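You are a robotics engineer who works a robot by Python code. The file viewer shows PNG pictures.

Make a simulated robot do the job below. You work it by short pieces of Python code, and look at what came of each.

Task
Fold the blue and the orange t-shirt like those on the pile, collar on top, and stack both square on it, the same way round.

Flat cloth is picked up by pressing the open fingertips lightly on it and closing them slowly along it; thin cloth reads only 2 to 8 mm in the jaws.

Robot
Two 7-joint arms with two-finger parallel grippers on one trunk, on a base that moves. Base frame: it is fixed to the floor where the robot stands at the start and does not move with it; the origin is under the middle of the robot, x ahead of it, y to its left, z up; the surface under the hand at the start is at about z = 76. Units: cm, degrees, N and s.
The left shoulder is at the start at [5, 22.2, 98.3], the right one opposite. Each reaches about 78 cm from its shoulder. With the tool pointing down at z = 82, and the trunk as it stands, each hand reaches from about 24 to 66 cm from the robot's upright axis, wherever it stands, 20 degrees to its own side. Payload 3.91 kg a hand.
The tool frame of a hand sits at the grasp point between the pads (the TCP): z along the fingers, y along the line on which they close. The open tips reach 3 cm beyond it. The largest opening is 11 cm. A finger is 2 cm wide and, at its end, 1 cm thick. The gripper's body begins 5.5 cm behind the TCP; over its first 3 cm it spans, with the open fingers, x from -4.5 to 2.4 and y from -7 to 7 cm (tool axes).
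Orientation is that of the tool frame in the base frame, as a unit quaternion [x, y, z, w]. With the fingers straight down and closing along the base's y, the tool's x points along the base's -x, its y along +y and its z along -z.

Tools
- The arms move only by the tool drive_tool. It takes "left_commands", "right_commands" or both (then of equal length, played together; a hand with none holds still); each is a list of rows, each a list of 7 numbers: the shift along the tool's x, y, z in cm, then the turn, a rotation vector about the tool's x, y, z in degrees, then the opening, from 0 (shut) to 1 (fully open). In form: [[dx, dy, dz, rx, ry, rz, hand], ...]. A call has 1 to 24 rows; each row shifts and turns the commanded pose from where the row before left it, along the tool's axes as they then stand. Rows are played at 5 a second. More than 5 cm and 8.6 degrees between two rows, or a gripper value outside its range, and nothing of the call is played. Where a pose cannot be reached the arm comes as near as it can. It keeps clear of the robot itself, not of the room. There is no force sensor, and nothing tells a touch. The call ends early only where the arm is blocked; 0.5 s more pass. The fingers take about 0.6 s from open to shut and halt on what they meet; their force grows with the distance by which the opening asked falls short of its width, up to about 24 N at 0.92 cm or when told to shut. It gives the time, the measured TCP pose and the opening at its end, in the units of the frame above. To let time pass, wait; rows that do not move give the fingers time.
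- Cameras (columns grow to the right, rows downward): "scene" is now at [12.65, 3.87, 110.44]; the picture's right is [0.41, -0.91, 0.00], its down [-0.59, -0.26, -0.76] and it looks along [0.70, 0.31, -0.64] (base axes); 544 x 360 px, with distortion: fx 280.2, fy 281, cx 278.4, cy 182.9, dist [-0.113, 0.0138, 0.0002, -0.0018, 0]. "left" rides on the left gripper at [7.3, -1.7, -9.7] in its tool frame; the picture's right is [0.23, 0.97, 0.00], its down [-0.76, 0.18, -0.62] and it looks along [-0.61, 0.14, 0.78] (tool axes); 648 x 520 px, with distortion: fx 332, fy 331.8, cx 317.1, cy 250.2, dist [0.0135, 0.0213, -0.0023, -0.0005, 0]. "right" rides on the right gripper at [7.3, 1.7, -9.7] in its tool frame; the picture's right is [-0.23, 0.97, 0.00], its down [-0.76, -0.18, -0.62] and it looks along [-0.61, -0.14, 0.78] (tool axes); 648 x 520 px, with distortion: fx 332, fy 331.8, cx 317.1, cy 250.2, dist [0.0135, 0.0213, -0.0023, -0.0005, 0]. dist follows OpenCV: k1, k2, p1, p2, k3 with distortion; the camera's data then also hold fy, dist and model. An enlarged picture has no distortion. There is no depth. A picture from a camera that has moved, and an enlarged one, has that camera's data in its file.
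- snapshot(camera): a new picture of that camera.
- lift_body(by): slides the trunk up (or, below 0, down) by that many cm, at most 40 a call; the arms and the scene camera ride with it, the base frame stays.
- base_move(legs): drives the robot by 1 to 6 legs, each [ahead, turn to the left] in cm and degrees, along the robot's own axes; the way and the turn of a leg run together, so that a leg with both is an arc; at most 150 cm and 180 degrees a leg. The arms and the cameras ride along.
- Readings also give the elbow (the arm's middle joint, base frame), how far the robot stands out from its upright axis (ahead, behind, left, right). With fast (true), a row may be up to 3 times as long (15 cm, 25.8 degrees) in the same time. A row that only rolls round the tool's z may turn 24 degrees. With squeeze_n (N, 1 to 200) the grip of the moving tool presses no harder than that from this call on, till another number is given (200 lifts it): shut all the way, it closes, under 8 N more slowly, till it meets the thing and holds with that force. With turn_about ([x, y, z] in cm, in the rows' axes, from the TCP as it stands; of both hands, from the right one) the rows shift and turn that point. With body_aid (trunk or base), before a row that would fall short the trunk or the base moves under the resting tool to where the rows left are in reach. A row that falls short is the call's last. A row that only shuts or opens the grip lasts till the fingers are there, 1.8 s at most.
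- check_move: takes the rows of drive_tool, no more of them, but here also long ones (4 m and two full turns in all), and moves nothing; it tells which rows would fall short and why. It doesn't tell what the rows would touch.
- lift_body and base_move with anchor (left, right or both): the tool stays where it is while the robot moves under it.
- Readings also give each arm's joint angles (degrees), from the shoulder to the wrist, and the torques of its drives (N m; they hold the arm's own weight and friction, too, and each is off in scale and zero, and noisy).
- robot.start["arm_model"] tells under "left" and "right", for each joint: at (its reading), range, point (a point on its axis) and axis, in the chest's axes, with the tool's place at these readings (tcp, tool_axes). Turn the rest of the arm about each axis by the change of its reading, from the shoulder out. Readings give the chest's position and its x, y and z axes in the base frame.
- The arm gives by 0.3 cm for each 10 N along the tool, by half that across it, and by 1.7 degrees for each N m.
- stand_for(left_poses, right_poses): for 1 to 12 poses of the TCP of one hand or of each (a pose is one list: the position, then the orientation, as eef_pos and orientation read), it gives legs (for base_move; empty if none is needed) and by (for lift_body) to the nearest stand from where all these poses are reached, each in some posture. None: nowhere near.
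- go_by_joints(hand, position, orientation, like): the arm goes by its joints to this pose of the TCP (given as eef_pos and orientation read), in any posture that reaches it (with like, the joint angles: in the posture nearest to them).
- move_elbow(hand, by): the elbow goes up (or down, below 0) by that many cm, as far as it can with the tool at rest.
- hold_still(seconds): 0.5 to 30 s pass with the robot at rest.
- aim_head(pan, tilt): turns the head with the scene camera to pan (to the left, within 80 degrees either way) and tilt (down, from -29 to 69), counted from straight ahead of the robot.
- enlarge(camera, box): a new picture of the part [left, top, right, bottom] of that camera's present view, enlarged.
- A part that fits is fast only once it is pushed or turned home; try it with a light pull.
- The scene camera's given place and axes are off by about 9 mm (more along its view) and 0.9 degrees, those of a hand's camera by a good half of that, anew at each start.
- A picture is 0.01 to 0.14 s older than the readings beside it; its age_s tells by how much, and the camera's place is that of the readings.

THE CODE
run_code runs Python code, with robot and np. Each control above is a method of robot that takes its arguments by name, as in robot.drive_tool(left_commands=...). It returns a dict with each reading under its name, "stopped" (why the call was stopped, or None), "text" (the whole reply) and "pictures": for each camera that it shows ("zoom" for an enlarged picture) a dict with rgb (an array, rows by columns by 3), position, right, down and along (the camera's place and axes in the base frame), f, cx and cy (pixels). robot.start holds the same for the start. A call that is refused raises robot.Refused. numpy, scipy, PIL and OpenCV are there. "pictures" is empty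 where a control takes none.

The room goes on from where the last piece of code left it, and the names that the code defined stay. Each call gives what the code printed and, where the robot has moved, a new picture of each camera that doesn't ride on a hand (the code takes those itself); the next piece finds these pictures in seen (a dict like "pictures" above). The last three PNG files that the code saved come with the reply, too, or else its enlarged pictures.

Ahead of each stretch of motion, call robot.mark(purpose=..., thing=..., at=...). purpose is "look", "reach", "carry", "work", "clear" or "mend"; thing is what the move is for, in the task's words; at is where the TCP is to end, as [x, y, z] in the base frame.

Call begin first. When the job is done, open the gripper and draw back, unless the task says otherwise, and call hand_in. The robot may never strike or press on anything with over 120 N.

Request:
begin()

```text
The code runs in /workdir/runs/start0.
time_s: 0.0
left_eef_pos: [37.51, 21.88, 108.11]
left_orientation: [-0.001, 1.0, 0.0, 0.0]
left_width: 11.01
left_joint angles: [133.8, 44.8, -93.0, 92.6, 124.3, -115.2, 54.9]
left_joint torques: [8.84, -2.88, 5.14, -3.37, -0.01, 0.04, 0.06]
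left_elbow: [21.23, 42.02, 113.66]
right_eef_pos: [39.81, -6.01, 101.2]
right_orientation: [0.0, 1.0, 0.0, 0.001]
right_width: 11.0
right_joint angles: [107.4, 20.1, -69.9, 89.7, -72.1, 115.2, -103.3]
right_joint torques: [11.91, 0.18, 4.44, -1.54, 0.05, -0.03, 0.03]
right_elbow: [31.84, -30.8, 107.37]
trunk travel left (down, up): [-22.5, 25.7]
robot x, y, heading: [0.29, 0.24, -0.2]
stands out: [44.4, 29.3, 48.2, 37.4]
chest position: [-0.02, 0.01, 98.38]
chest axes: [[1.0, 0.0, 0.0], [0.0, 1.0, 0.0], [0.0, 0.0, 1.0]]
head pan, tilt: [24.1, 40.1]
at 0 s; pictures: scene
```

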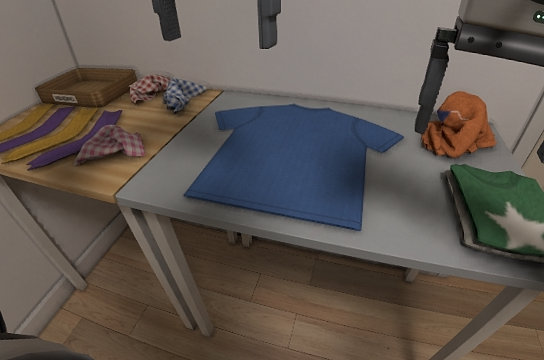

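```python
import numpy as np, cv2
from PIL import Image
print(robot.start.keys())
for k,v in robot.start.items():
    if k not in('pictures','text'): print(k, v)
p=robot.start['pictures']['scene']
print({k:v for k,v in p.items() if k!='rgb'})
for c in ['left','right']:
    r=robot.snapshot(camera=c)
    pp=r['pictures'][c]
    print({k:v for k,v in pp.items() if k!='rgb'})
    Image.fromarray(pp['rgb']).save(c+'.png')
Image.fromarray(p['rgb']).resize((1632,1080),Image.LANCZOS).save('s.png')
```

```text
dict_keys(['stopped', 'text', 'time_s', 'left_eef_pos', 'left_orientation', 'left_width', 'left_joint angles', 'left_joint torques', 'left_elbow', 'right_eef_pos', 'right_orientation', 'right_width', 'right_joint angles', 'right_joint torques', 'right_elbow', 'trunk travel left (down, up)', 'robot x, y, heading', 'stands out', 'chest position', 'chest axes', 'head pan, tilt', 'pictures', 'arm_model'])
stopped None
time_s 0.0
left_eef_pos [37.51, 21.88, 108.11]
left_orientation [-0.001, 1.0, 0.0, 0.0]
left_width 11.01
left_joint angles [133.8, 44.8, -93.0, 92.6, 124.3, -115.2, 54.9]
left_joint torques [8.84, -2.88, 5.14, -3.37, -0.01, 0.04, 0.06]
left_elbow [21.23, 42.02, 113.66]
right_eef_pos [39.81, -6.01, 101.2]
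right_orientation [0.0, 1.0, 0.0, 0.001]
right_width 11.0
right_joint angles [107.4, 20.1, -69.9, 89.7, -72.1, 115.2, -103.3]
right_joint torques [11.91, 0.18, 4.44, -1.54, 0.05, -0.03, 0.03]
right_elbow [31.84, -30.8, 107.37]
trunk travel left (down, up) [-22.5, 25.7]
robot x, y, heading [0.29, 0.24, -0.2]
stands out [44.4, 29.3, 48.2, 37.4]
chest position [-0.02, 0.01, 98.38]
chest axes [[1.0, 0.0, 0.0], [0.0, 1.0, 0.0], [0.0, 0.0, 1.0]]
head pan, tilt [24.1, 40.1]
arm_model {'left': {'at': [133.76, 44.82, -93.04, 92.57, 124.33, -115.17, 54.88], 'range': [[-66.0, 170.0], [-23.0, 147.0], [-147.0, 147.0], [2.0, 144.0], [-164.0, 164.0], [-115.0, 115.0], [-172.0, 172.0]], 'point': [[5.0, 15.78, 0.0], [5.0, 22.22, 0.0], [9.57, 28.52, 4.38], [21.34, 41.79, 15.5], [27.22, 36.32, 20.44], [37.43, 21.84, 28.79], [37.43, 21.84, 23.29]], 'axis': [[0.0, -1.0, 0.0], [-0.6916, 0.0, 0.7223], [-0.5123, -0.7049, -0.4905], [0.6636, 0.0376, -0.7471], [-0.5216, 0.7392, -0.426], [-0.8171, -0.5765, 0.0], [-0.0004, 0.0007, 1.0]], 'slides': [False, False, False, False, False, False, False], 'tcp': [37.44, 21.83, 9.79], 'tool_axes': [[-1.0, -0.0016, -0.0004], [-0.0016, 1.0, -0.0007], [0.0004, -0.0007, -1.0]]}, 'right': {'at': [107.37, 20.05, -69.89, 89.7, -72.09, 115.16, -103.31], 'range': [[-66.0, 170.0], [-23.0, 147.0], [-147.0, 147.0], [2.0, 144.0], [-164.0, 164.0], [-115.0, 115.0], [-172.0, 172.0]], 'point': [[5.0, -15.78, 0.0], [5.0, -22.22, 0.0], [13.0, -25.29, 2.5], [32.09, -30.67, 9.19], [35.81, -23.25, 13.67], [39.91, -6.01, 22.01], [39.91, -6.0, 16.51]], 'axis': [[0.0, -1.0, 0.0], [0.2985, 0.0, -0.9544], [0.8965, -0.3429, 0.2804], [-0.3928, -0.323, 0.861], [0.2094, 0.8803, 0.4258], [-0.9729, 0.2313, 0.0001], [0.0, 0.0007, -1.0]], 'slides': [False, False, False, False, False, False, False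], 'tcp': [39.91, -6.0, 3.01], 'tool_axes': [[-1.0, 0.0012, 0.0], [0.0012, 1.0, 0.0007], [0.0, 0.0007, -1.0]]}}
{'position': array([ 12.65,   3.87, 110.44]), 'right': array([ 0.4086, -0.9127,  0.    ]), 'down': array([-0.588 , -0.2633, -0.7648]), 'along': array([ 0.698 ,  0.3125, -0.6442]), 'f': 280.2, 'cx': 278.4, 'cy': 182.9, 'fy': 281.0, 'dist': array([-0.113 ,  0.0138,  0.0002, -0.0018,  0.    ]), 'model': 'radial', 'age_s': 0.027}
{'position': array([ 30.16,  20.15, 117.71]), 'right': array([-0.2282,  0.9736, -0.0016]), 'down': array([0.7609, 0.1794, 0.6235]), 'along': array([ 0.6073,  0.1411, -0.7819]), 'f': 332.0, 'cx': 317.1, 'cy': 250.2, 'fy': 331.8, 'dist': array([ 0.0135,  0.0213, -0.0023, -0.0005,  0.    ]), 'model': 'radial', 'age_s': 0.016}
{'position': array([ 32.67,  -4.37, 111.03]), 'right': array([0.2283, 0.9736, 0.001 ]), 'down': array([ 0.7609, -0.179 ,  0.6237]), 'along': array([ 0.6074, -0.1417, -0.7816]), 'f': 332.0, 'cx': 317.1, 'cy': 250.2, 'fy': 331.8, 'dist': array([ 0.0135,  0.0213, -0.0023, -0.0005,  0.    ]), 'model': 'radial', 'age_s': 0.021}
at 0 s; pictures: left.png, right.png, s.png
```

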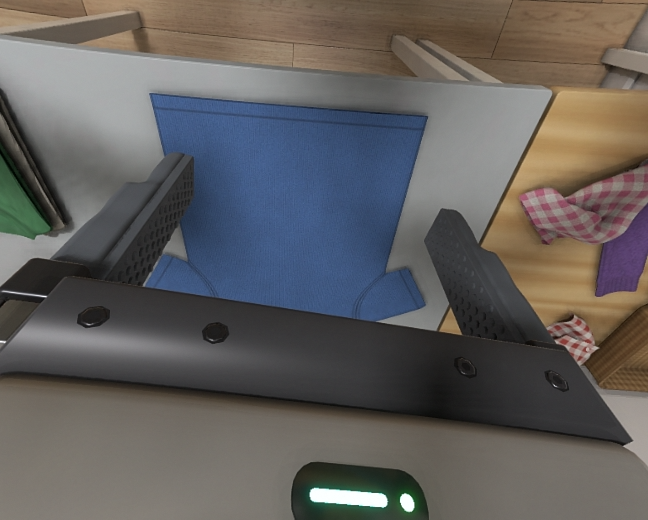

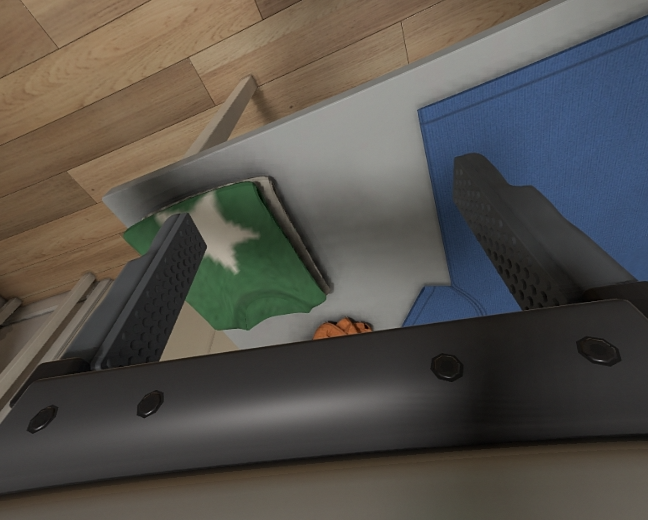

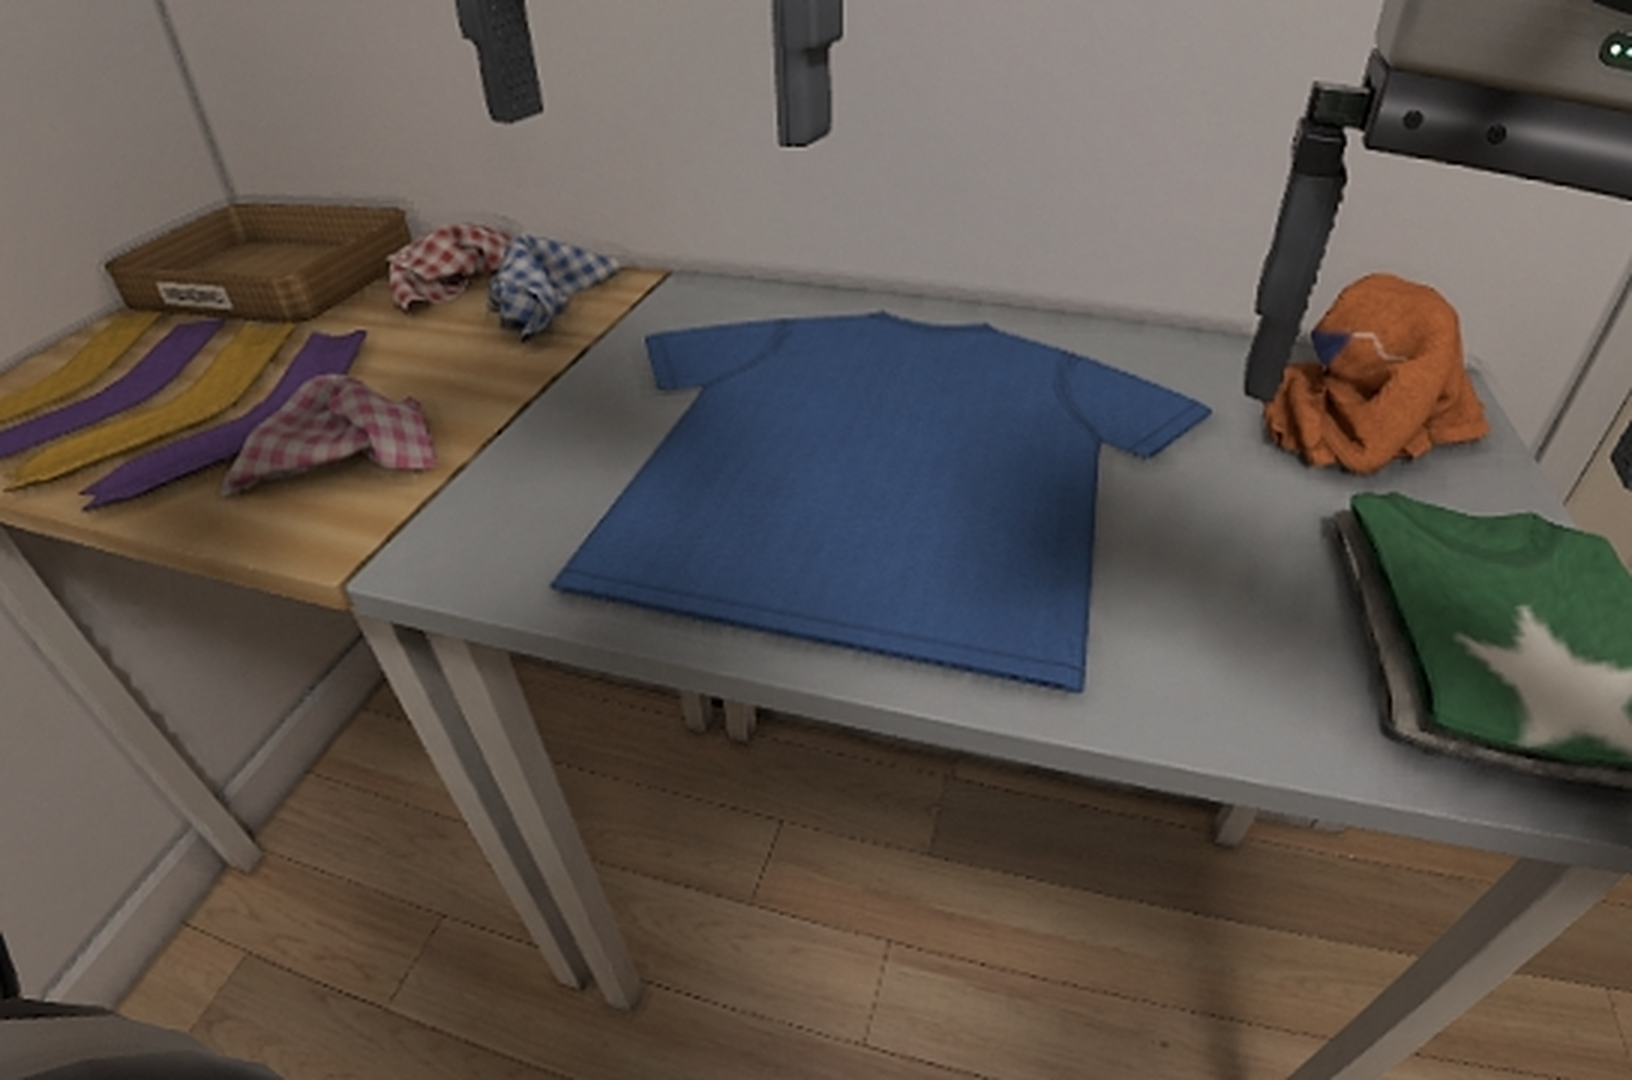

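```python
def K(p):
    return np.array([[p['f'],0,p['cx']],[0,p.get('fy',p['f']),p['cy']],[0,0,1.]])
def D(p):
    return np.array(p.get('dist',np.zeros(5)),float)
def Rm(p):
    return np.array([p['right'],p['down'],p['along']],float)
def ray(p,u,v):
    n=cv2.undistortPointsIter(np.array([[[u,v]]],float),K(p),D(p),None,None,(cv2.TERM_CRITERIA_COUNT|cv2.TERM_CRITERIA_EPS,50,1e-9))[0,0]
    d=Rm(p).T@np.array([n[0],n[1],1.]); return d/np.linalg.norm(d)
def px2w(p,u,v,z=76.):
    d=ray(p,u,v); o=np.array(p['position'],float); return o+d*(z-o[2])/d[2]
def w2px(p,P):
    P=np.atleast_2d(np.array(P,float)); c=(P-np.array(p['position']))@Rm(p).T
    x=c[:,0]/c[:,2]; y=c[:,1]/c[:,2]; k1,k2,p1,p2,k3=D(p); r2=x*x+y*y
    f=1+k1*r2+k2*r2*r2+k3*r2**3
    xd=x*f+2*p1*x*y+p2*(r2+2*x*x); yd=y*f+p1*(r2+2*y*y)+2*p2*x*y
    k=K(p); out=np.stack([k[0,0]*xd+k[0,2],k[1,1]*yd+k[1,2]],1)
    out[(c[:,2]<=0.1)|(r2>3)]=-1e4
    return out
def top(p,x0=20,x1=100,y0=-50,y1=80,z=76.,s=10,grid=10):
    # up = +x, left = +y
    xs=x1-(np.arange(int((x1-x0)*s))+.5)/s; ys=y1-(np.arange(int((y1-y0)*s))+.5)/s
    X,Y=np.meshgrid(xs,ys,indexing='ij')
    uv=w2px(p,np.stack([X.ravel(),Y.ravel(),np.full(X.size,z)],1)).reshape(*X.shape,2).astype(np.float32)
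    im=cv2.remap(p['rgb'],uv[...,0],uv[...,1],cv2.INTER_CUBIC)
    im=np.ascontiguousarray(im)
    if grid:
        ov=im.copy()
        for x in range(int(np.ceil(x0/grid)*grid),int(x1)+1,grid):
            r=int((x1-x)*s); cv2.line(ov,(0,r),(im.shape[1],r),(255,255,0),1); cv2.putText(im,str(x),(2,r-2),0,0.45,(255,255,0),1); cv2.putText(ov,str(x),(2,r-2),0,0.45,(255,255,0),1)
        for y in range(int(np.ceil(y0/grid)*grid),int(y1)+1,grid):
            c=int((y1-y)*s); cv2.line(ov,(c,0),(c,im.shape[0]),(255,255,0),1); cv2.putText(im,str(y),(c+2,12),0,0.45,(255,255,0),1); cv2.putText(ov,str(y),(c+2,12),0,0.45,(255,255,0),1)
        im=cv2.addWeighted(im,0.7,ov,0.3,0)
    return im
def save(im,n): Image.fromarray(im).save(n)
S0=robot.start['pictures']['scene']
L0=robot.snapshot(camera='left')['pictures']['left']
R0=robot.snapshot(camera='right')['pictures']['right']
save(top(S0),'ts.png'); save(top(L0),'tl.png'); save(top(R0),'tr.png')
```

```text
at 0 s; pictures: ts.png, tl.png, tr.png
```

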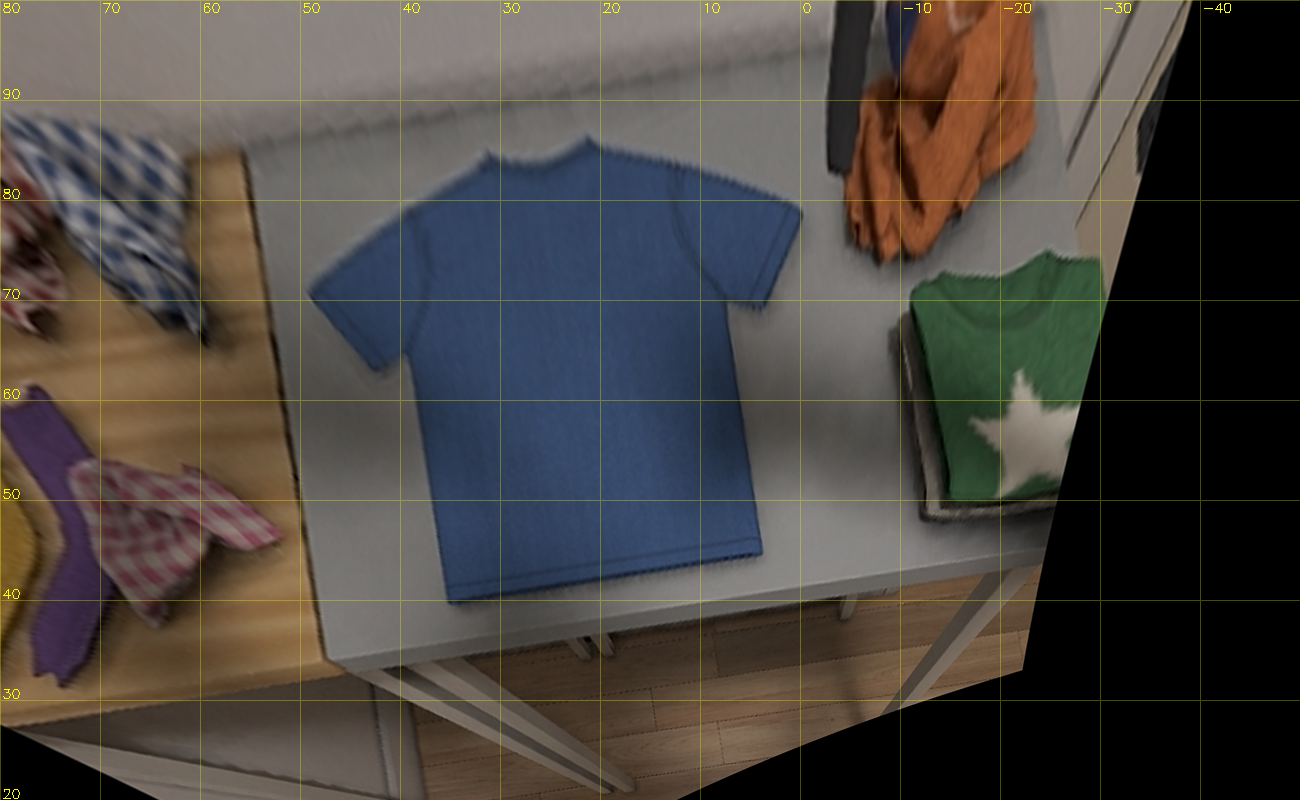

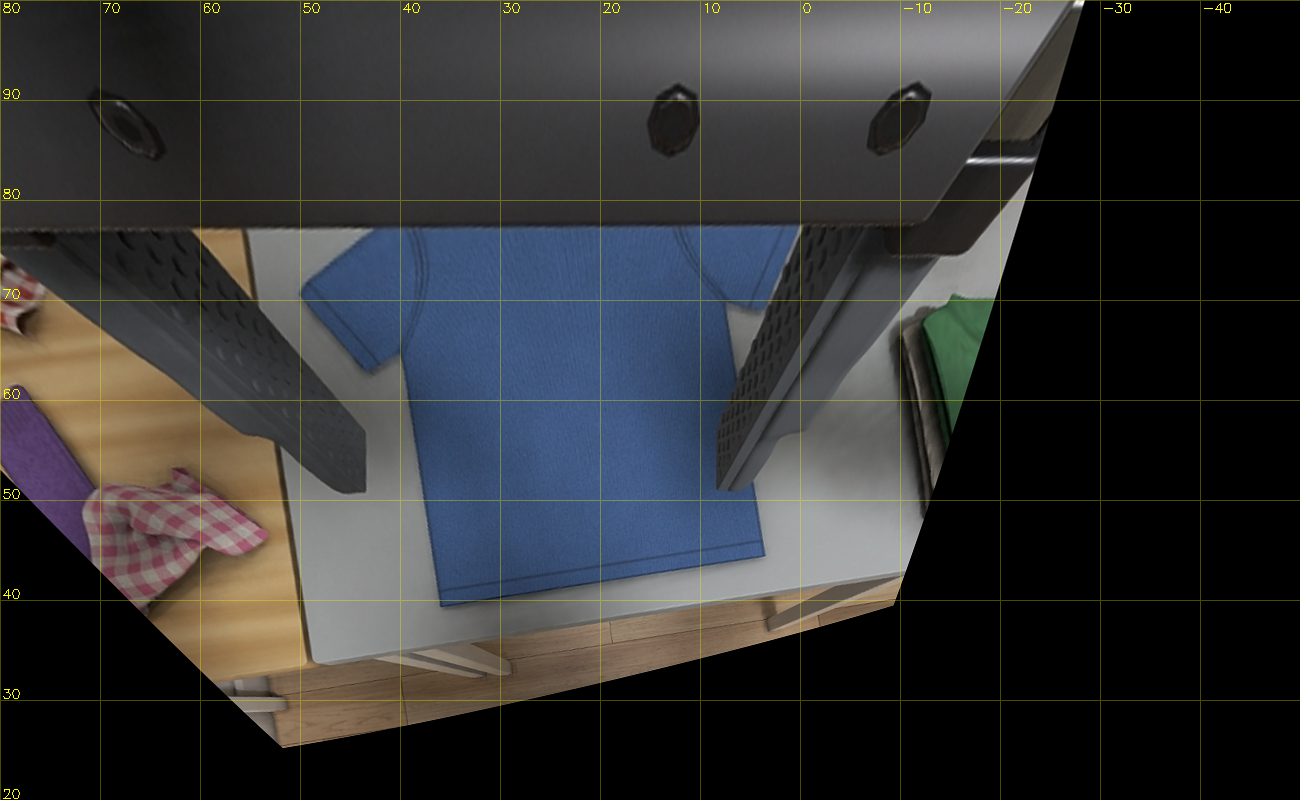

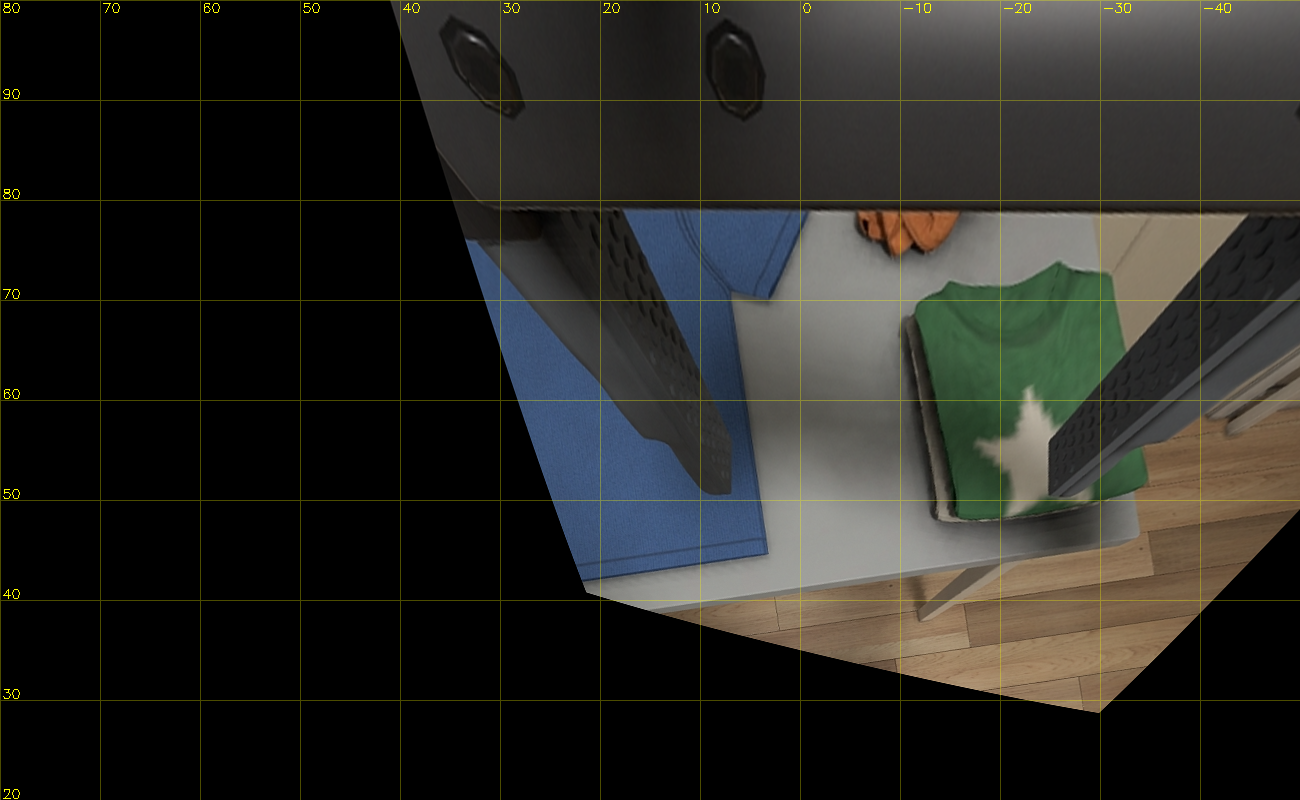

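```python
z1=robot.enlarge(camera='scene',box=[424,150,544,270])['pictures']['zoom']; save(z1['rgb'],'z1.png')
z2=robot.enlarge(camera='scene',box=[410,80,510,170])['pictures']['zoom']; save(z2['rgb'],'z2.png')
z3=robot.enlarge(camera='right',box=[100,150,380,360])['pictures']['zoom']; save(z3['rgb'],'z3.png')
print(z1['rgb'].shape,{k:v for k,v in z1.items() if k!='rgb'})
```

```text
(358, 544, 3) {'position': array([ 12.65,   3.87, 110.44]), 'right': array([ 0.4086, -0.9127,  0.    ]), 'down': array([-0.588 , -0.2633, -0.7648]), 'along': array([ 0.698 ,  0.3125, -0.6442]), 'f': 733.9, 'cx': -325.9, 'cy': 97.4, 'age_s': 0.027}
at 0 s; pictures: z1.png, z2.png, z3.png
```

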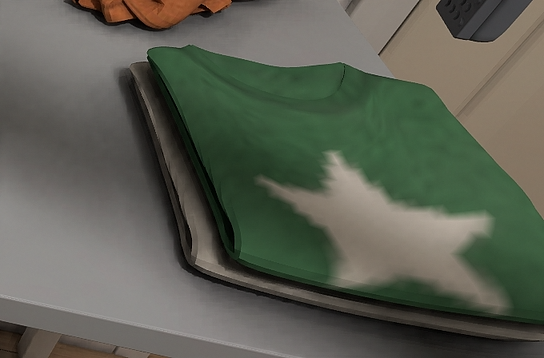

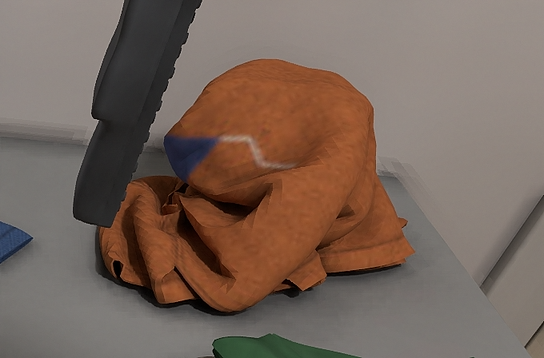

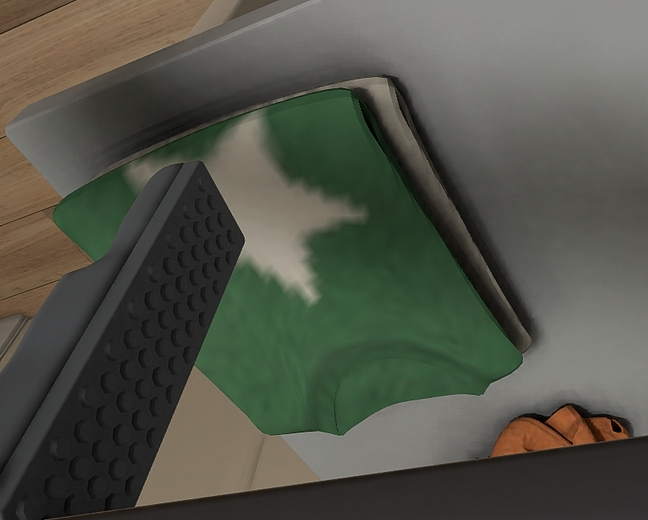

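```python
from scipy.spatial.transform import Rotation as Rot, Slerp
def tri(obs):
    A=np.zeros((3,3)); b=np.zeros(3)
    for p,u,v in obs:
        d=ray(p,u,v); M=np.eye(3)-np.outer(d,d); A+=M; b+=M@np.array(p['position'])
    X=np.linalg.solve(A,b)
    return X,[round(float(np.linalg.norm(np.cross(X-np.array(p['position']),ray(p,u,v)))),2) for p,u,v in obs]
TH=np.radians(8.8)
def w2t(P):
    P=np.array(P,float); c,s=np.cos(TH),np.sin(TH); Q=P.copy(); Q[...,0]=c*P[...,0]+s*P[...,1]; Q[...,1]=-s*P[...,0]+c*P[...,1]; return Q
def t2w(P):
    P=np.array(P,float); c,s=np.cos(TH),np.sin(TH); Q=P.copy(); Q[...,0]=c*P[...,0]-s*P[...,1]; Q[...,1]=s*P[...,0]+c*P[...,1]; return Q
np.set_printoptions(precision=2,suppress=True,linewidth=160)
for n,o in {'star top':[(z1,333,151),(z3,316,303)],'star left':[(z1,256,178),(z3,368,214)],'neck L':[(z1,190,45),(z3,486,394)],'neck R':[(z1,343,63),(z3,342,435)],'far L':[(z1,148,50),(z3,522,358)],'far R':[(z1,432,88),(z3,264,433)],'near L':[(z1,238,256),(z3,353,91)],
  'hemR':[(S0,361,230),(L0,150,93.5),(R0,418,110)],'hemL':[(S0,184.3,195),(L0,427.5,116)],'tabFL':[(S0,116,196),(L0,552,90)]}.items():
    X,e=tri(o); print(n,X,w2t(X),e)
print('near R',w2t(px2w(z3,53,210,79.5)))
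for n,(p,u,v) in {'tabFR':(R0,102,199),'tabBL':(S0,223.5,90.5),'tabBR':(z2,395,178),'tabFm':(R0,400,72)}.items(): print(n,w2t(px2w(p,u,v)))
```

```text
star top [ 59.85 -21.06  78.1 ] [ 55.93 -29.97  78.1 ] [0.58, 0.58]
star left [ 54.06 -15.78  78.87] [ 51.01 -23.87  78.87] [0.57, 0.57]
neck L [ 71.6  -14.23  76.51] [ 68.58 -25.02  76.51] [0.28, 0.28]
neck R [ 72.6  -24.42  77.22] [ 68.01 -35.23  77.22] [0.56, 0.56]
far L [ 67.77 -10.85  77.51] [ 65.31 -21.09  77.51] [0.38, 0.38]
far R [ 69.63 -28.48  78.47] [ 64.46 -38.79  78.47] [0.63, 0.63]
near L [ 47.49 -14.28  78.48] [ 44.75 -21.38  78.48] [0.55, 0.55]
hemR [44.66  3.48 75.87] [44.67 -3.4  75.87] [0.19, 0.16, 0.19]
hemL [39.72 35.65 75.69] [44.71 29.15 75.69] [0.52, 0.52]
tabFL [34.16 48.28 75.4 ] [41.14 42.48 75.4 ] [0.68, 0.68]
near R [ 44.27 -38.61  79.5 ]
tabFR [ 40.76 -40.57  76.  ]
tabBL [92.22 41.84 76.  ]
tabBR [ 93.82 -39.1   76.  ]
tabFm [40.63 -4.52 76.  ]
at 0 s; pictures: none, as the robot has not moved
```

```python
from scipy.optimize import least_squares
AM=robot.start['arm_model']
def fk(h,q):
    m=AM[h]; R=np.eye(3); t=np.zeros(3); pts=[]
    for i in range(7):
        a=np.array(m['axis'][i]); a=a/np.linalg.norm(a); p=np.array(m['point'][i])
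        pts.append(R@p+t)
        Ri=Rot.from_rotvec(a*np.radians(q[i]-m['at'][i])).as_matrix()
        t=R@(p-Ri@p)+t; R=R@Ri
    return R@np.array(m['tcp'])+t, R@np.array(m['tool_axes']).T, pts
def ik(h,p,R,q0=None,w=0.002):
    m=AM[h]; rg=np.array(m['range']); q0=np.clip(np.array(m['at'] if q0 is None else q0,float),rg[:,0]+.1,rg[:,1]-.1)
    def f(q):
        P,Q,_=fk(h,q); return np.r_[P-p, 20*Rot.from_matrix(R.T@Q).as_rotvec(), w*(q-q0)]
    s=least_squares(f,q0,bounds=(rg[:,0],rg[:,1]),max_nfev=60)
    e=f(s.x); return s.x, np.linalg.norm(e[:6])
RD=np.array([[-1,0,0],[0,1,0],[0,0,-1.]])
def ori(yaw=0,pitch=0,roll=0):
    # table frame. yaw about z; pitch>0: fingers point away (+u); roll>0: fingers point to the left (+v)
    return Rot.from_euler('z',yaw,degrees=True).as_matrix()@Rot.from_euler('x',roll,degrees=True).as_matrix()@Rot.from_euler('y',-pitch,degrees=True).as_matrix()@RD
print(ori(0,30,0)[:,2],ori(0,0,30)[:,2])
B=t2w([0,0,0])
for n,(u,v) in {'sleeveL top':(310/3*0+215.5,113),'sleeveL low':(219,130),'armpitL':(234,128.5),'neckL':(294.5,104),'neckR':(329.5,108),'sleeveR top':(404,137),'sleeveR low':(382,152.5),'armpitR':(366.5,147.5),'shL':(263,106.5),'shR':(358,117.5)}.items(): print(n,w2t(px2w(S0,u,v,76.1)))
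print('legs',w2t(px2w(S0,208,335,0)),w2t(px2w(S0,190,328,0)),w2t(px2w(R0,250,77,0)),w2t(px2w(L0,131,13,0)))
for ur,zc in [(20,98.4),(20,108),(22,108),(22,113),(24,108)]:
  vr=10; print('stand',ur,vr,zc)
  for h,P,o in [('left',(76,36,79),(0,0,0)),('left',(76,7,81),(0,0,40)),('left',(84,21,79),(0,0,0)),('right',(47,28,79),(0,0,0)),('right',(47,15,81),(0,0,40)),('right',(76,-10,79),(0,0,0)),('right',(76,19,81),(0,0,-40)),('left',(47,-2,79),(0,0,0)),('left',(47,11,81),(0,0,-40))]:
    q,e=ik(h,np.array(P)-[ur,vr,zc],ori(*o)); print('  ',h,P,o,round(e,2),q.round(0),fk(h,q)[2][3].round(0))
```

```text
[ 0.5   0.   -0.87] [ 0.    0.5  -0.87]
sleeveL top [76.52 37.16 76.1 ]
sleeveL low [68.09 32.2  76.1 ]
armpitL [69.73 28.86 76.1 ]
neckL [87.76 17.49 76.1 ]
neckR [87.96  7.35 76.1 ]
sleeveR top [ 77.3  -12.41  76.1 ]
sleeveR low [68.64 -6.87 76.1 ]
armpitR [69.74 -3.39 76.1 ]
shL [83.71 25.77 76.1 ]
shR [84.35 -0.82 76.1 ]
legs [45.76 38.63  0.  ] [46.16 46.55  0.  ] [ 44.6  -36.17   0.  ] [ 44.76 -37.01   0.  ]
stand 20 10 98.4
   left (76, 36, 79) (0, 0, 0) 0.0 [  99.   36. -108.   67.  102.  -82.   29.] [30. 38.  3.]
   left (76, 7, 81) (0, 0, 40) 4.02 [  88.  -23.  -90.   26.   60. -110.   42.] [32.  9. -1.]
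   left (84, 21, 79) (0, 0, 0) 0.98 [ 90.  -7. -99.   8.  99. -87.  15.] [34. 17. -0.]
   right (47, 28, 79) (0, 0, 0) 0.0 [ 89. -20. -90.  85. -91.  91. -75.] [ 32. -10.  -1.]
   right (47, 15, 81) (0, 0, 40) 0.0 [  63.   28.  -72.  134. -111.   69.  -81.] [ 30. -35. -12.]
   right (76, -10, 79) (0, 0, 0) 0.0 [  87.   30.  -86.   67.  -93.   92. -143.] [ 32. -36.  -1.]
   right (76, 19, 81) (0, 0, -40) 7.37 [  89.  -23.  -90.   33. -117.  107. -131.] [32. -9. -1.]
   left (47, -2, 79) (0, 0, 0) 0.0 [ 106.  -10. -102.  100.  103.  -73.  106.] [33. 15.  8.]
   left (47, 11, 81) (0, 0, -40) 0.0 [ 85.  46. -93. 140.  80. -49.  96.] [27. 42. -2.]
stand 20 10 108
   left (76, 36, 79) (0, 0, 0) 0.0 [  89.   33. -110.   63.   99.  -71.   28.] [31. 37. -1.]
   left (76, 7, 81) (0, 0, 40) 4.7 [  77.  -23.  -90.   24.   53. -102.   45.] [31.  9. -6.]
   left (84, 21, 79) (0, 0, 0) 1.59 [ 81.  -7. -96.   8.  93. -77.  15.] [34. 17. -5.]
   right (47, 28, 79) (0, 0, 0) 0.0 [  76.  -20.  -99.   82. -102.   84.  -77.] [ 32. -10.  -7.]
   right (47, 15, 81) (0, 0, 40) 0.0 [  52.   31.  -81.  128. -124.   60.  -89.] [ 26. -36. -16.]
   right (76, -10, 79) (0, 0, 0) 0.0 [  79.   28.  -89.   63.  -97.   81. -145.] [ 32. -35.  -5.]
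   right (76, 19, 81) (0, 0, -40) 7.91 [  77.  -23.  -90.   31. -125.  100. -129.] [31. -9. -6.]
   left (47, -2, 79) (0, 0, 0) 0.0 [  89.  -11. -108.   97.   87.  -72.  109.] [34. 15. -1.]
   left (47, 11, 81) (0, 0, -40) 0.0 [ 66.  45. -96. 133.  62. -46.  90.] [25. 42. -9.]
stand 22 10 108
   left (76, 36, 79) (0, 0, 0) 0.0 [  90.   37. -111.   70.   98.  -70.   32.] [30. 39. -1.]
   left (76, 7, 81) (0, 0, 40) 3.69 [  76.  -23.  -90.   27.   53. -105.   47.] [31.  9. -6.]
   left (84, 21, 79) (0, 0, 0) 0.18 [  81.   -7. -107.    9.  105.  -79.   15.] [34. 17. -5.]
   right (47, 28, 79) (0, 0, 0) 0.0 [  76.  -20.  -99.   85. -103.   85.  -73.] [ 31. -10.  -7.]
   right (47, 15, 81) (0, 0, 40) 0.0 [  50.   31.  -82.  131. -128.   61.  -85.] [ 25. -36. -17.]
   right (76, -10, 79) (0, 0, 0) 0.0 [  78.   32.  -90.   71.  -98.   81. -141.] [ 31. -36.  -5.]
   right (76, 19, 81) (0, 0, -40) 7.02 [  77.  -23.  -90.   34. -125.  102. -127.] [31. -9. -6.]
   left (47, -2, 79) (0, 0, 0) 0.0 [  89.  -12. -108.  100.   85.  -73.  113.] [34. 14. -1.]
   left (47, 11, 81) (0, 0, -40) 0.0 [ 63.  45. -95. 137.  57. -48.  94.] [ 25.  42. -10.]
stand 22 10 113
   left (76, 36, 79) (0, 0, 0) 0.0 [  85.   35. -112.   66.   97.  -65.   30.] [30. 38. -3.]
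   left (76, 7, 81) (0, 0, 40) 4.42 [ 71. -23. -90.  25.  49. -99.  48.] [30.  9. -9.]
   left (84, 21, 79) (0, 0, 0) 0.95 [ 76.  -7. -99.   8.  95. -73.  15.] [33. 17. -8.]
   right (47, 28, 79) (0, 0, 0) 0.0 [  70.  -21. -104.   80. -108.   81.  -75.] [ 30. -10. -10.]
   right (47, 15, 81) (0, 0, 40) 0.0 [  44.   31.  -85.  125. -133.   56.  -90.] [ 24. -36. -19.]
   right (76, -10, 79) (0, 0, 0) 0.0 [  74.   30.  -92.   66.  -99.   76. -143.] [ 31. -35.  -8.]
   right (76, 19, 81) (0, 0, -40) 7.64 [  71.  -23.  -90.   32. -129.   97. -127.] [30. -9. -9.]
   left (47, -2, 79) (0, 0, 0) 0.0 [  80.  -12. -111.   95.   78.  -72.  111.] [33. 14. -6.]
   left (47, 11, 81) (0, 0, -40) 0.0 [ 55.  45. -96. 131.  51. -44.  89.] [ 23.  42. -13.]
stand 24 10 108
   left (76, 36, 79) (0, 0, 0) 0.0 [  91.   41. -112.   77.   96.  -70.   36.] [29. 40. -0.]
   left (76, 7, 81) (0, 0, 40) 2.71 [  76.  -23.  -90.   29.   54. -108.   50.] [31.  9. -7.]
   left (84, 21, 79) (0, 0, 0) 0.0 [  85.    5. -109.   35.  104.  -75.   29.] [35. 23. -3.]
   right (47, 28, 79) (0, 0, 0) 0.0 [  76.  -21. -100.   87. -103.   85.  -70.] [ 31. -10.  -7.]
   right (47, 15, 81) (0, 0, 40) 0.0 [  48.   30.  -83.  134. -132.   63.  -82.] [ 25. -36. -18.]
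   right (76, -10, 79) (0, 0, 0) 0.0 [  78.   35.  -90.   78.  -98.   81. -137.] [ 30. -38.  -5.]
   right (76, 19, 81) (0, 0, -40) 6.18 [  76.  -23.  -90.   36. -124.  105. -125.] [31. -9. -6.]
   left (47, -2, 79) (0, 0, 0) 0.0 [  88.  -13. -108.  102.   84.  -74.  116.] [34. 14. -2.]
   left (47, 11, 81) (0, 0, -40) 0.0 [ 60.  45. -95. 140.  52. -50.  98.] [ 24.  42. -11.]
at 0 s; pictures: none, as the robot has not moved
```

```python
robot.mark(purpose='look',thing='table and pile',at=[39.8,-6,101.2])
r=robot.aim_head(pan=0,tilt=60)
print(r['text'])
S1=r['pictures']['scene']; save(cv2.resize(S1['rgb'],None,fx=2.5,fy=2.5,interpolation=cv2.INTER_CUBIC),'s.png')
```

```text
time_s: 1.3
left_eef_pos: [37.51, 21.88, 108.11]
left_orientation: [-0.001, 1.0, 0.0, 0.0]
left_width: 11.01
left_joint angles: [133.8, 44.8, -93.0, 92.6, 124.3, -115.2, 54.9]
left_joint torques: [8.86, -2.88, 5.04, -3.39, -0.01, 0.02, 0.07]
left_elbow: [21.23, 42.02, 113.66]
right_eef_pos: [39.81, -6.01, 101.2]
right_orientation: [0.0, 1.0, 0.0, 0.001]
right_width: 11.0
right_joint angles: [107.4, 20.1, -69.9, 89.7, -72.1, 115.2, -103.3]
right_joint torques: [11.87, 0.0, 4.46, -1.61, 0.06, -0.06, 0.01]
right_elbow: [31.84, -30.8, 107.37]
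trunk travel left (down, up): [-22.5, 25.7]
robot x, y, heading: [0.29, 0.24, -0.2]
stands out: [44.4, 29.3, 48.2, 37.4]
chest position: [-0.02, 0.01, 98.38]
chest axes: [[1.0, 0.0, 0.0], [0.0, 1.0, 0.0], [0.0, 0.0, 1.0]]
head pan, tilt: [0.0, 59.9]
Traceback (most recent call last):
  File "code6", line 5, in <module>
    S1=r['pictures']['scene']; save(cv2.resize(S1['rgb'],None,fx=2.5,fy=2.5,interpolation=cv2.INTER_CUBIC),'s.png')
       ~~~~~~~~~~~~~^^^^^^^^^
KeyError: 'scene'
at 1 s; pictures: scene
```

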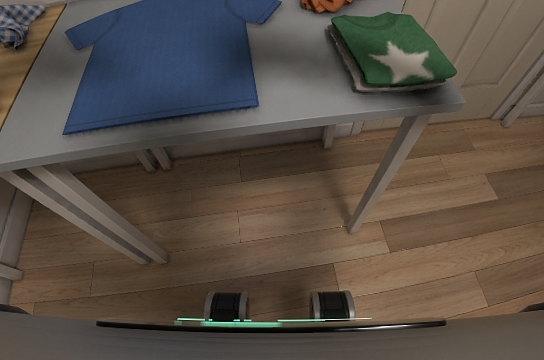

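```python
S1=seen['scene']; print({k:v for k,v in S1.items() if k!='rgb'})
for n,(u,v,z) in {'wheelL out':(205,294,8),'wheelL in':(247,294,8),'wheelR in':(311,293,8),'wheelR out':(351,293,8),'chest':(278,320,100),'chest2':(278,320,90),'legL':(163,264,0),'legR':(352,233,0)}.items(): print(n,px2w(S1,u,v,z),w2t(px2w(S1,u,v,z)))
def topT(p,u0=30,u1=100,v0=-50,v1=55,z=76.,s=12,grid=5):
    us=u1-(np.arange(int((u1-u0)*s))+.5)/s; vs=v1-(np.arange(int((v1-v0)*s))+.5)/s
    U,V=np.meshgrid(us,vs,indexing='ij')
    uv=w2px(p,t2w(np.stack([U.ravel(),V.ravel(),np.full(U.size,z)],1))).reshape(*U.shape,2).astype(np.float32)
    im=np.ascontiguousarray(cv2.remap(p['rgb'],uv[...,0],uv[...,1],cv2.INTER_CUBIC))
    if grid:
        ov=im.copy()
        for x in range(int(np.ceil(u0/grid)*grid),int(u1)+1,grid):
            r=int((u1-x)*s); cv2.line(ov,(0,r),(im.shape[1],r),(255,255,0),1)
        for y in range(int(np.ceil(v0/grid)*grid),int(v1)+1,grid):
            c=int((v1-y)*s); cv2.line(ov,(c,0),(c,im.shape[0]),(255,255,0),1)
        im=cv2.addWeighted(im,0.8,ov,0.2,0)
        for x in range(int(np.ceil(u0/grid)*grid),int(u1)+1,grid): cv2.putText(im,str(x),(2,int((u1-x)*s)-2),0,0.45,(255,255,0),1)
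        for y in range(int(np.ceil(v0/grid)*grid),int(v1)+1,grid): cv2.putText(im,str(y),(int((v1-y)*s)+2,12),0,0.45,(255,255,0),1)
    return im
save(topT(S1),'ts.png')
z4=robot.enlarge(camera='scene',box=[320,0,470,105])['pictures']['zoom']; save(z4['rgb'],'z1.png')
z5=robot.enlarge(camera='scene',box=[130,230,420,360])['pictures']['zoom']; save(z5['rgb'],'z2.png')
```

```text
{'position': array([ 11.32,   0.  , 107.51]), 'right': array([ 0., -1.,  0.]), 'down': array([-0.87,  0.  , -0.5 ]), 'along': array([ 0.5 ,  0.  , -0.87]), 'f': 280.2, 'cx': 278.4, 'cy': 182.9, 'fy': 281.0, 'dist': array([-0.11,  0.01,  0.  , -0.  ,  0.  ]), 'model': 'radial', 'age_s': 0.035}
wheelL out [25.37 24.98  8.  ] [28.9 20.8  8. ]
wheelL in [25.59 10.62  8.  ] [26.91  6.58  8.  ]
wheelR in [ 25.88 -11.11   8.  ] [ 23.88 -14.94   8.  ]
wheelR out [ 25.64 -24.86   8.  ] [ 21.53 -28.49   8.  ]
chest [ 11.78   0.01 100.  ] [ 11.64  -1.79 100.  ]
chest2 [12.38  0.02 90.  ] [12.24 -1.88 90.  ]
legL [37.29 44.85  0.  ] [43.71 38.62  0.  ]
legR [ 50.18 -29.94   0.  ] [ 45.01 -37.27   0.  ]
at 1 s; pictures: ts.png, z1.png, z2.png
```

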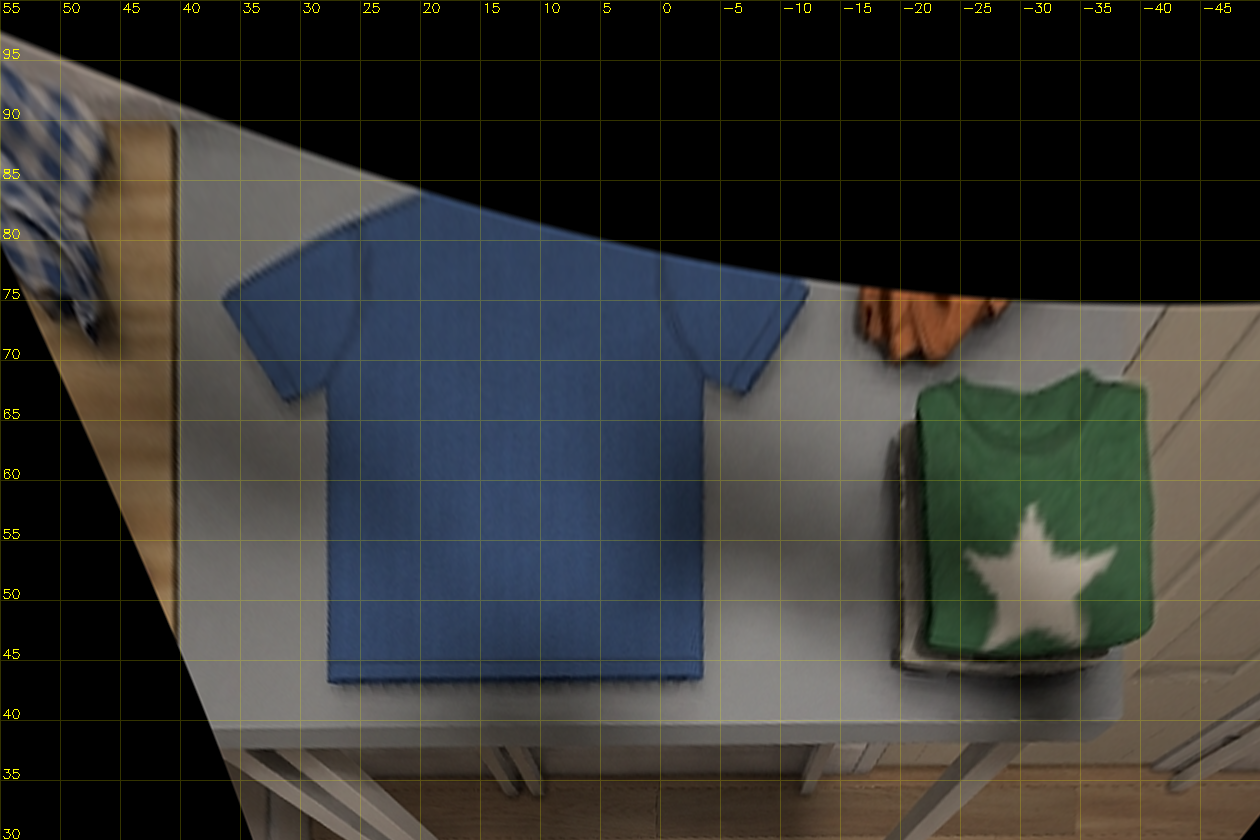

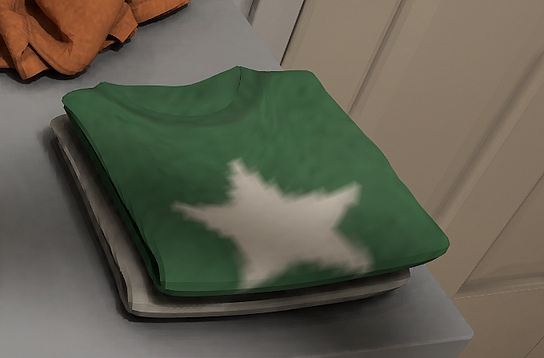

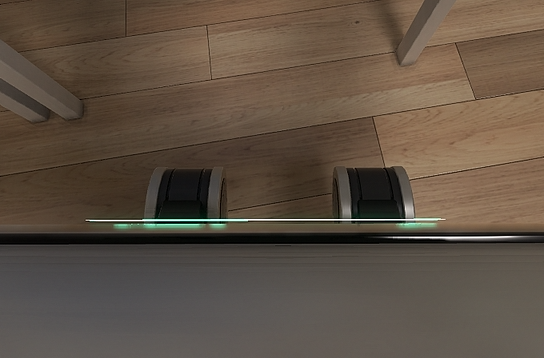

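```python
rng=np.random.default_rng(0)
def ikm(h,p,R,n=6):
    best=None; rg=np.array(AM[h]['range'])
    for i in range(n):
        q0=np.array(AM[h]['at'])+(rng.normal(size=7)*25 if i else 0)
        q,e=ik(h,p,R,q0)
        if best is None or e<best[1]-0.02: best=(q,e)
        if e<0.05: break
    return best
for ur,vr,zc in [(22.5,9,108),(22.5,7,108),(22.5,9,104)]:
  print('stand',ur,vr,zc)
  for h,P,o in [('left',(75.5,35,79),(0,0,0)),('left',(75.5,9,80),(0,0,0)),('left',(74.5,8,80),(0,25,25)),('right',(46.5,28,79),(0,0,0)),('right',(46.5,28,79),(0,0,-10)),('right',(46.5,15,81),(0,0,35)),('right',(75.5,-10,79),(0,0,0)),('right',(75.5,17,80),(0,0,0)),('right',(74.5,18,80),(0,25,-10)),('right',(74.5,18,80),(0,30,-25)),('left',(46.5,-2,79),(0,0,0)),('left',(46.5,11,81),(0,0,-35)),('left',(84,19,79),(90,0,0)),('right',(84,6,79),(-90,0,0))]:
    q,e=ikm(h,np.array(P)-[ur,vr,zc],ori(*o)); print('  ',h,P,o,round(e,2),q.round(0),fk(h,q)[2][3].round(0))
```

```text
stand 22.5 9 108
   left (75.5, 35, 79) (0, 0, 0) 0.0 [  91.   39. -111.   74.   97.  -70.   34.] [29. 39. -0.]
   left (75.5, 9, 80) (0, 0, 0) 0.0 [  89.    1. -109.   56.  101.  -73.   53.] [35. 21. -1.]
   left (74.5, 8, 80) (0, 25, 25) 0.0 [  93.  -10. -121.   67.   75.  -80.   77.] [34. 16.  0.]
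   right (46.5, 28, 79) (0, 0, 0) 0.0 [  76.  -23. -100.   83. -102.   84.  -72.] [31. -9. -7.]
   right (46.5, 28, 79) (0, 0, -10) 1.9 [  62.  -23.  -90.   80. -115.  102.  -78.] [ 29.  -9. -12.]
   right (46.5, 15, 81) (0, 0, 35) 0.0 [  53.   25.  -85.  131. -129.   68.  -79.] [ 27. -33. -16.]
   right (75.5, -10, 79) (0, 0, 0) 0.0 [  78.   33.  -90.   74.  -98.   81. -138.] [ 31. -37.  -5.]
   right (75.5, 17, 80) (0, 0, 0) 0.0 [  80.  -16.  -93.   32.  -95.   82. -132.] [ 33. -12.  -5.]
   right (74.5, 18, 80) (0, 25, -10) 0.0 [  83.  -13. -105.   59. -116.   78. -104.] [ 33. -14.  -4.]
   right (74.5, 18, 80) (0, 30, -25) 0.0 [  83.  -23. -113.   48. -117.   85. -108.] [32. -9. -4.]
   left (46.5, -2, 79) (0, 0, 0) 0.0 [  88.  -11. -108.  103.   84.  -74.  115.] [34. 15. -2.]
   left (46.5, 11, 81) (0, 0, -35) 0.0 [ 66.  44. -97. 139.  56. -53.  98.] [ 26.  42. -10.]
   left (84, 19, 79) (90, 0, 0) 0.02 [  82.   -6. -111.   13.  108.  -78.  109.] [34. 17. -5.]
   right (84, 6, 79) (-90, 0, 0) 1.33 [ 80. -15. -89.   8. -95.  78. -67.] [ 33. -13.  -5.]
stand 22.5 7 108
   left (75.5, 35, 79) (0, 0, 0) 0.0 [  91.   41. -112.   73.   97.  -70.   31.] [29. 40. -0.]
   left (75.5, 9, 80) (0, 0, 0) 0.0 [  89.    5. -109.   59.  100.  -73.   53.] [35. 23. -1.]
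   left (74.5, 8, 80) (0, 25, 25) 0.0 [  93.   -6. -121.   72.   73.  -80.   78.] [34. 18.  1.]
   right (46.5, 28, 79) (0, 0, 0) 0.97 [  62.  -23.  -90.   81. -117.   94.  -78.] [ 29.  -9. -12.]
   right (46.5, 28, 79) (0, 0, -10) 3.34 [  63.  -23.  -90.   80. -115.   99.  -78.] [ 29.  -9. -12.]
   right (46.5, 15, 81) (0, 0, 35) 0.0 [  54.   21.  -86.  128. -130.   68.  -78.] [ 28. -31. -17.]
   right (75.5, -10, 79) (0, 0, 0) 0.0 [  78.   30.  -90.   74.  -98.   82. -136.] [ 31. -35.  -5.]
   right (75.5, 17, 80) (0, 0, 0) 0.15 [  79.  -23.  -91.   21.  -97.   82. -135.] [31. -9. -5.]
   right (74.5, 18, 80) (0, 25, -10) 0.0 [  83.  -17. -106.   52. -115.   77. -105.] [ 33. -12.  -4.]
   right (74.5, 18, 80) (0, 30, -25) 0.64 [  71.  -23.  -90.   45. -144.   92. -117.] [30. -9. -9.]
   left (46.5, -2, 79) (0, 0, 0) 0.0 [  87.   -7. -107.  107.   82.  -75.  116.] [34. 17. -2.]
   left (46.5, 11, 81) (0, 0, -35) 0.0 [ 68.  50. -99. 141.  58. -51.  95.] [24. 44. -8.]
   left (84, 19, 79) (90, 0, 0) 0.01 [  84.   -0. -112.   22.  108.  -77.  111.] [35. 20. -4.]
   right (84, 6, 79) (-90, 0, 0) 1.81 [ 80. -16. -88.   8. -97.  77. -65.] [ 33. -12.  -5.]
stand 22.5 9 104
   left (75.5, 35, 79) (0, 0, 0) 0.0 [  95.   40. -110.   76.   98.  -74.   34.] [29. 40.  1.]
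   left (75.5, 9, 80) (0, 0, 0) 0.0 [  93.    2. -108.   58.  102.  -77.   54.] [35. 22.  1.]
   left (74.5, 8, 80) (0, 25, 25) 0.0 [  98.   -8. -119.   70.   77.  -82.   76.] [34. 16.  3.]
   right (46.5, 28, 79) (0, 0, 0) 0.0 [ 81. -23. -96.  85. -98.  87. -71.] [31. -9. -4.]
   right (46.5, 28, 79) (0, 0, -10) 2.11 [  72.  -23.  -90.   83. -104.  100.  -74.] [30. -9. -8.]
   right (46.5, 15, 81) (0, 0, 35) 0.0 [  58.   24.  -81.  134. -123.   72.  -76.] [ 29. -32. -14.]
   right (75.5, -10, 79) (0, 0, 0) 0.0 [  82.   34.  -88.   76.  -96.   86. -137.] [ 31. -37.  -4.]
   right (75.5, 17, 80) (0, 0, 0) 0.0 [  84.  -14.  -91.   36.  -93.   86. -129.] [ 33. -13.  -3.]
   right (74.5, 18, 80) (0, 25, -10) 0.0 [  88.  -11. -102.   62. -113.   81. -105.] [ 34. -14.  -2.]
   right (74.5, 18, 80) (0, 30, -25) 0.0 [  89.  -21. -110.   53. -115.   88. -109.] [ 32. -10.  -1.]
   left (46.5, -2, 79) (0, 0, 0) 0.0 [  95.  -11. -105.  105.   91.  -73.  115.] [34. 15.  2.]
   left (46.5, 11, 81) (0, 0, -35) 0.0 [ 73.  44. -95. 143.  64. -55. 101.] [27. 42. -7.]
   left (84, 19, 79) (90, 0, 0) 0.0 [  88.   -1. -111.   24.  109.  -80.  114.] [35. 20. -2.]
   right (84, 6, 79) (-90, 0, 0) 0.93 [ 84. -15. -89.   8. -94.  83. -67.] [ 33. -13.  -3.]
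at 1 s; pictures: none, as the robot has not moved
```

```python
def simlegs(st,legs,n=20):
    u,v,h=st; out=[]
    for s,a in legs:
        for i in range(n):
            hm=np.radians(h+a/n/2); u+=s/n*np.cos(hm); v+=s/n*np.sin(hm); h+=a/n; out.append((u,v,h))
    return np.array(out)
LEGS=np.array([[43.7,38.0],[47,38.0],[44,-36],[47,-36]])
def clear(tr):
    m=1e9
    for u,v,h in tr:
        c,s=np.cos(np.radians(h)),np.sin(np.radians(h))
        for L in LEGS:
            d=L-[u,v]; x=c*d[0]+s*d[1]; y=-s*d[0]+c*d[1]
            m=min(m,np.hypot(max(abs(x)-26.5,0),max(abs(y)-25.2,0)))
    return m
st=(*w2t([0.29,0.24,0])[:2],-0.2-8.8)
def f(x): 
    e=simlegs(st,[[x[0],x[1]],[x[0],9-x[1]],[4,0]])[-1]; return e[:2]-[22.5,9.3]
x=least_squares(f,[10,60]).x; legs=[[round(x[0],1),round(x[1],1)],[round(x[0],1),round(9-x[1],1)],[4,0]]
tr=simlegs(st,legs); print(legs,tr[-1],clear(tr))
def f(x): 
    e=simlegs(st,[[3,x[1]],[x[0],0],[3,9-x[1]],[4,0]])[-1]; return e[:2]-[22.5,9.3]
x=least_squares(f,[10,40]).x; legs=[[3,round(x[1],1)],[round(x[0],1),0],[3,round(9-x[1],1)],[4,0]]
tr=simlegs(st,legs); print(legs,tr[-1],clear(tr))
```

```text
[[np.float64(10.7), np.float64(66.7)], [np.float64(10.7), np.float64(-57.7)], [4, 0]] [22.51  9.31  0.  ] 2.264687015597856
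[[3, np.float64(40.8)], [np.float64(14.6), 0], [3, np.float64(-31.8)], [4, 0]] [22.46  9.28 -0.  ] 1.9812173497456402
at 1 s; pictures: none, as the robot has not moved
```

```python
def show(r,keys=('time_s','stopped','left_eef_pos','left_width','right_eef_pos','right_width','robot x, y, heading','chest position')):
    print({k:r.get(k) for k in keys})
robot.mark(purpose='reach',thing='blue t-shirt',at=[60,12,109])
r=robot.lift_body(by=8); show(r)
def f(x): 
    e=simlegs(st,[[3,x[1]],[x[0],0],[3,9-x[1]],[4,0]])[-1]; return e[:2]-[22.3,8.7]
x=least_squares(f,[10,40]).x; legs=[[3,round(float(x[1]),1)],[round(float(x[0]),1),0],[3,round(float(9-x[1]),1)],[4,0]]
r=robot.base_move(legs=legs); print(r['text']); ST=r
print(w2t([*r['robot x, y, heading'][:2],0]))
```

```text
{'time_s': 2.8, 'stopped': None, 'left_eef_pos': [37.59, 21.98, 116.05], 'left_width': 11.01, 'right_eef_pos': [39.89, -5.94, 109.33], 'right_width': 11.0, 'robot x, y, heading': [0.29, 0.24, -0.2], 'chest position': [0.02, 0.0, 106.41]}
time_s: 8.2
left_eef_pos: [53.85, 39.46, 116.05]
left_orientation: [-0.081, 0.997, -0.001, 0.0]
left_width: 11.01
left_joint angles: [133.4, 44.9, -92.7, 92.8, 124.1, -115.2, 55.0]
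left_joint torques: [9.13, -2.57, 4.97, -3.46, -0.04, 0.03, 0.07]
left_elbow: [34.96, 56.45, 121.79]
right_eef_pos: [60.69, 12.36, 109.25]
right_orientation: [-0.079, 0.997, -0.001, 0.0]
right_width: 11.0
right_joint angles: [107.2, 20.1, -69.8, 89.9, -72.2, 115.2, -103.3]
right_joint torques: [11.83, 0.24, 4.49, -1.39, 0.05, -0.06, 0.02]
right_elbow: [57.17, -13.28, 115.62]
trunk travel left (down, up): [-30.6, 17.6]
robot x, y, heading: [20.5, 11.88, 9.3]
stands out: [44.4, 29.3, 48.2, 37.4]
chest position: [20.37, 11.86, 106.3]
chest axes: [[0.9871, 0.1601, -0.0003], [-0.1601, 0.9871, 0.0], [0.0003, 0.0001, 1.0]]
head pan, tilt: [0.0, 59.9]
[22.08  8.6   0.  ]
at 8 s; pictures: scene
```

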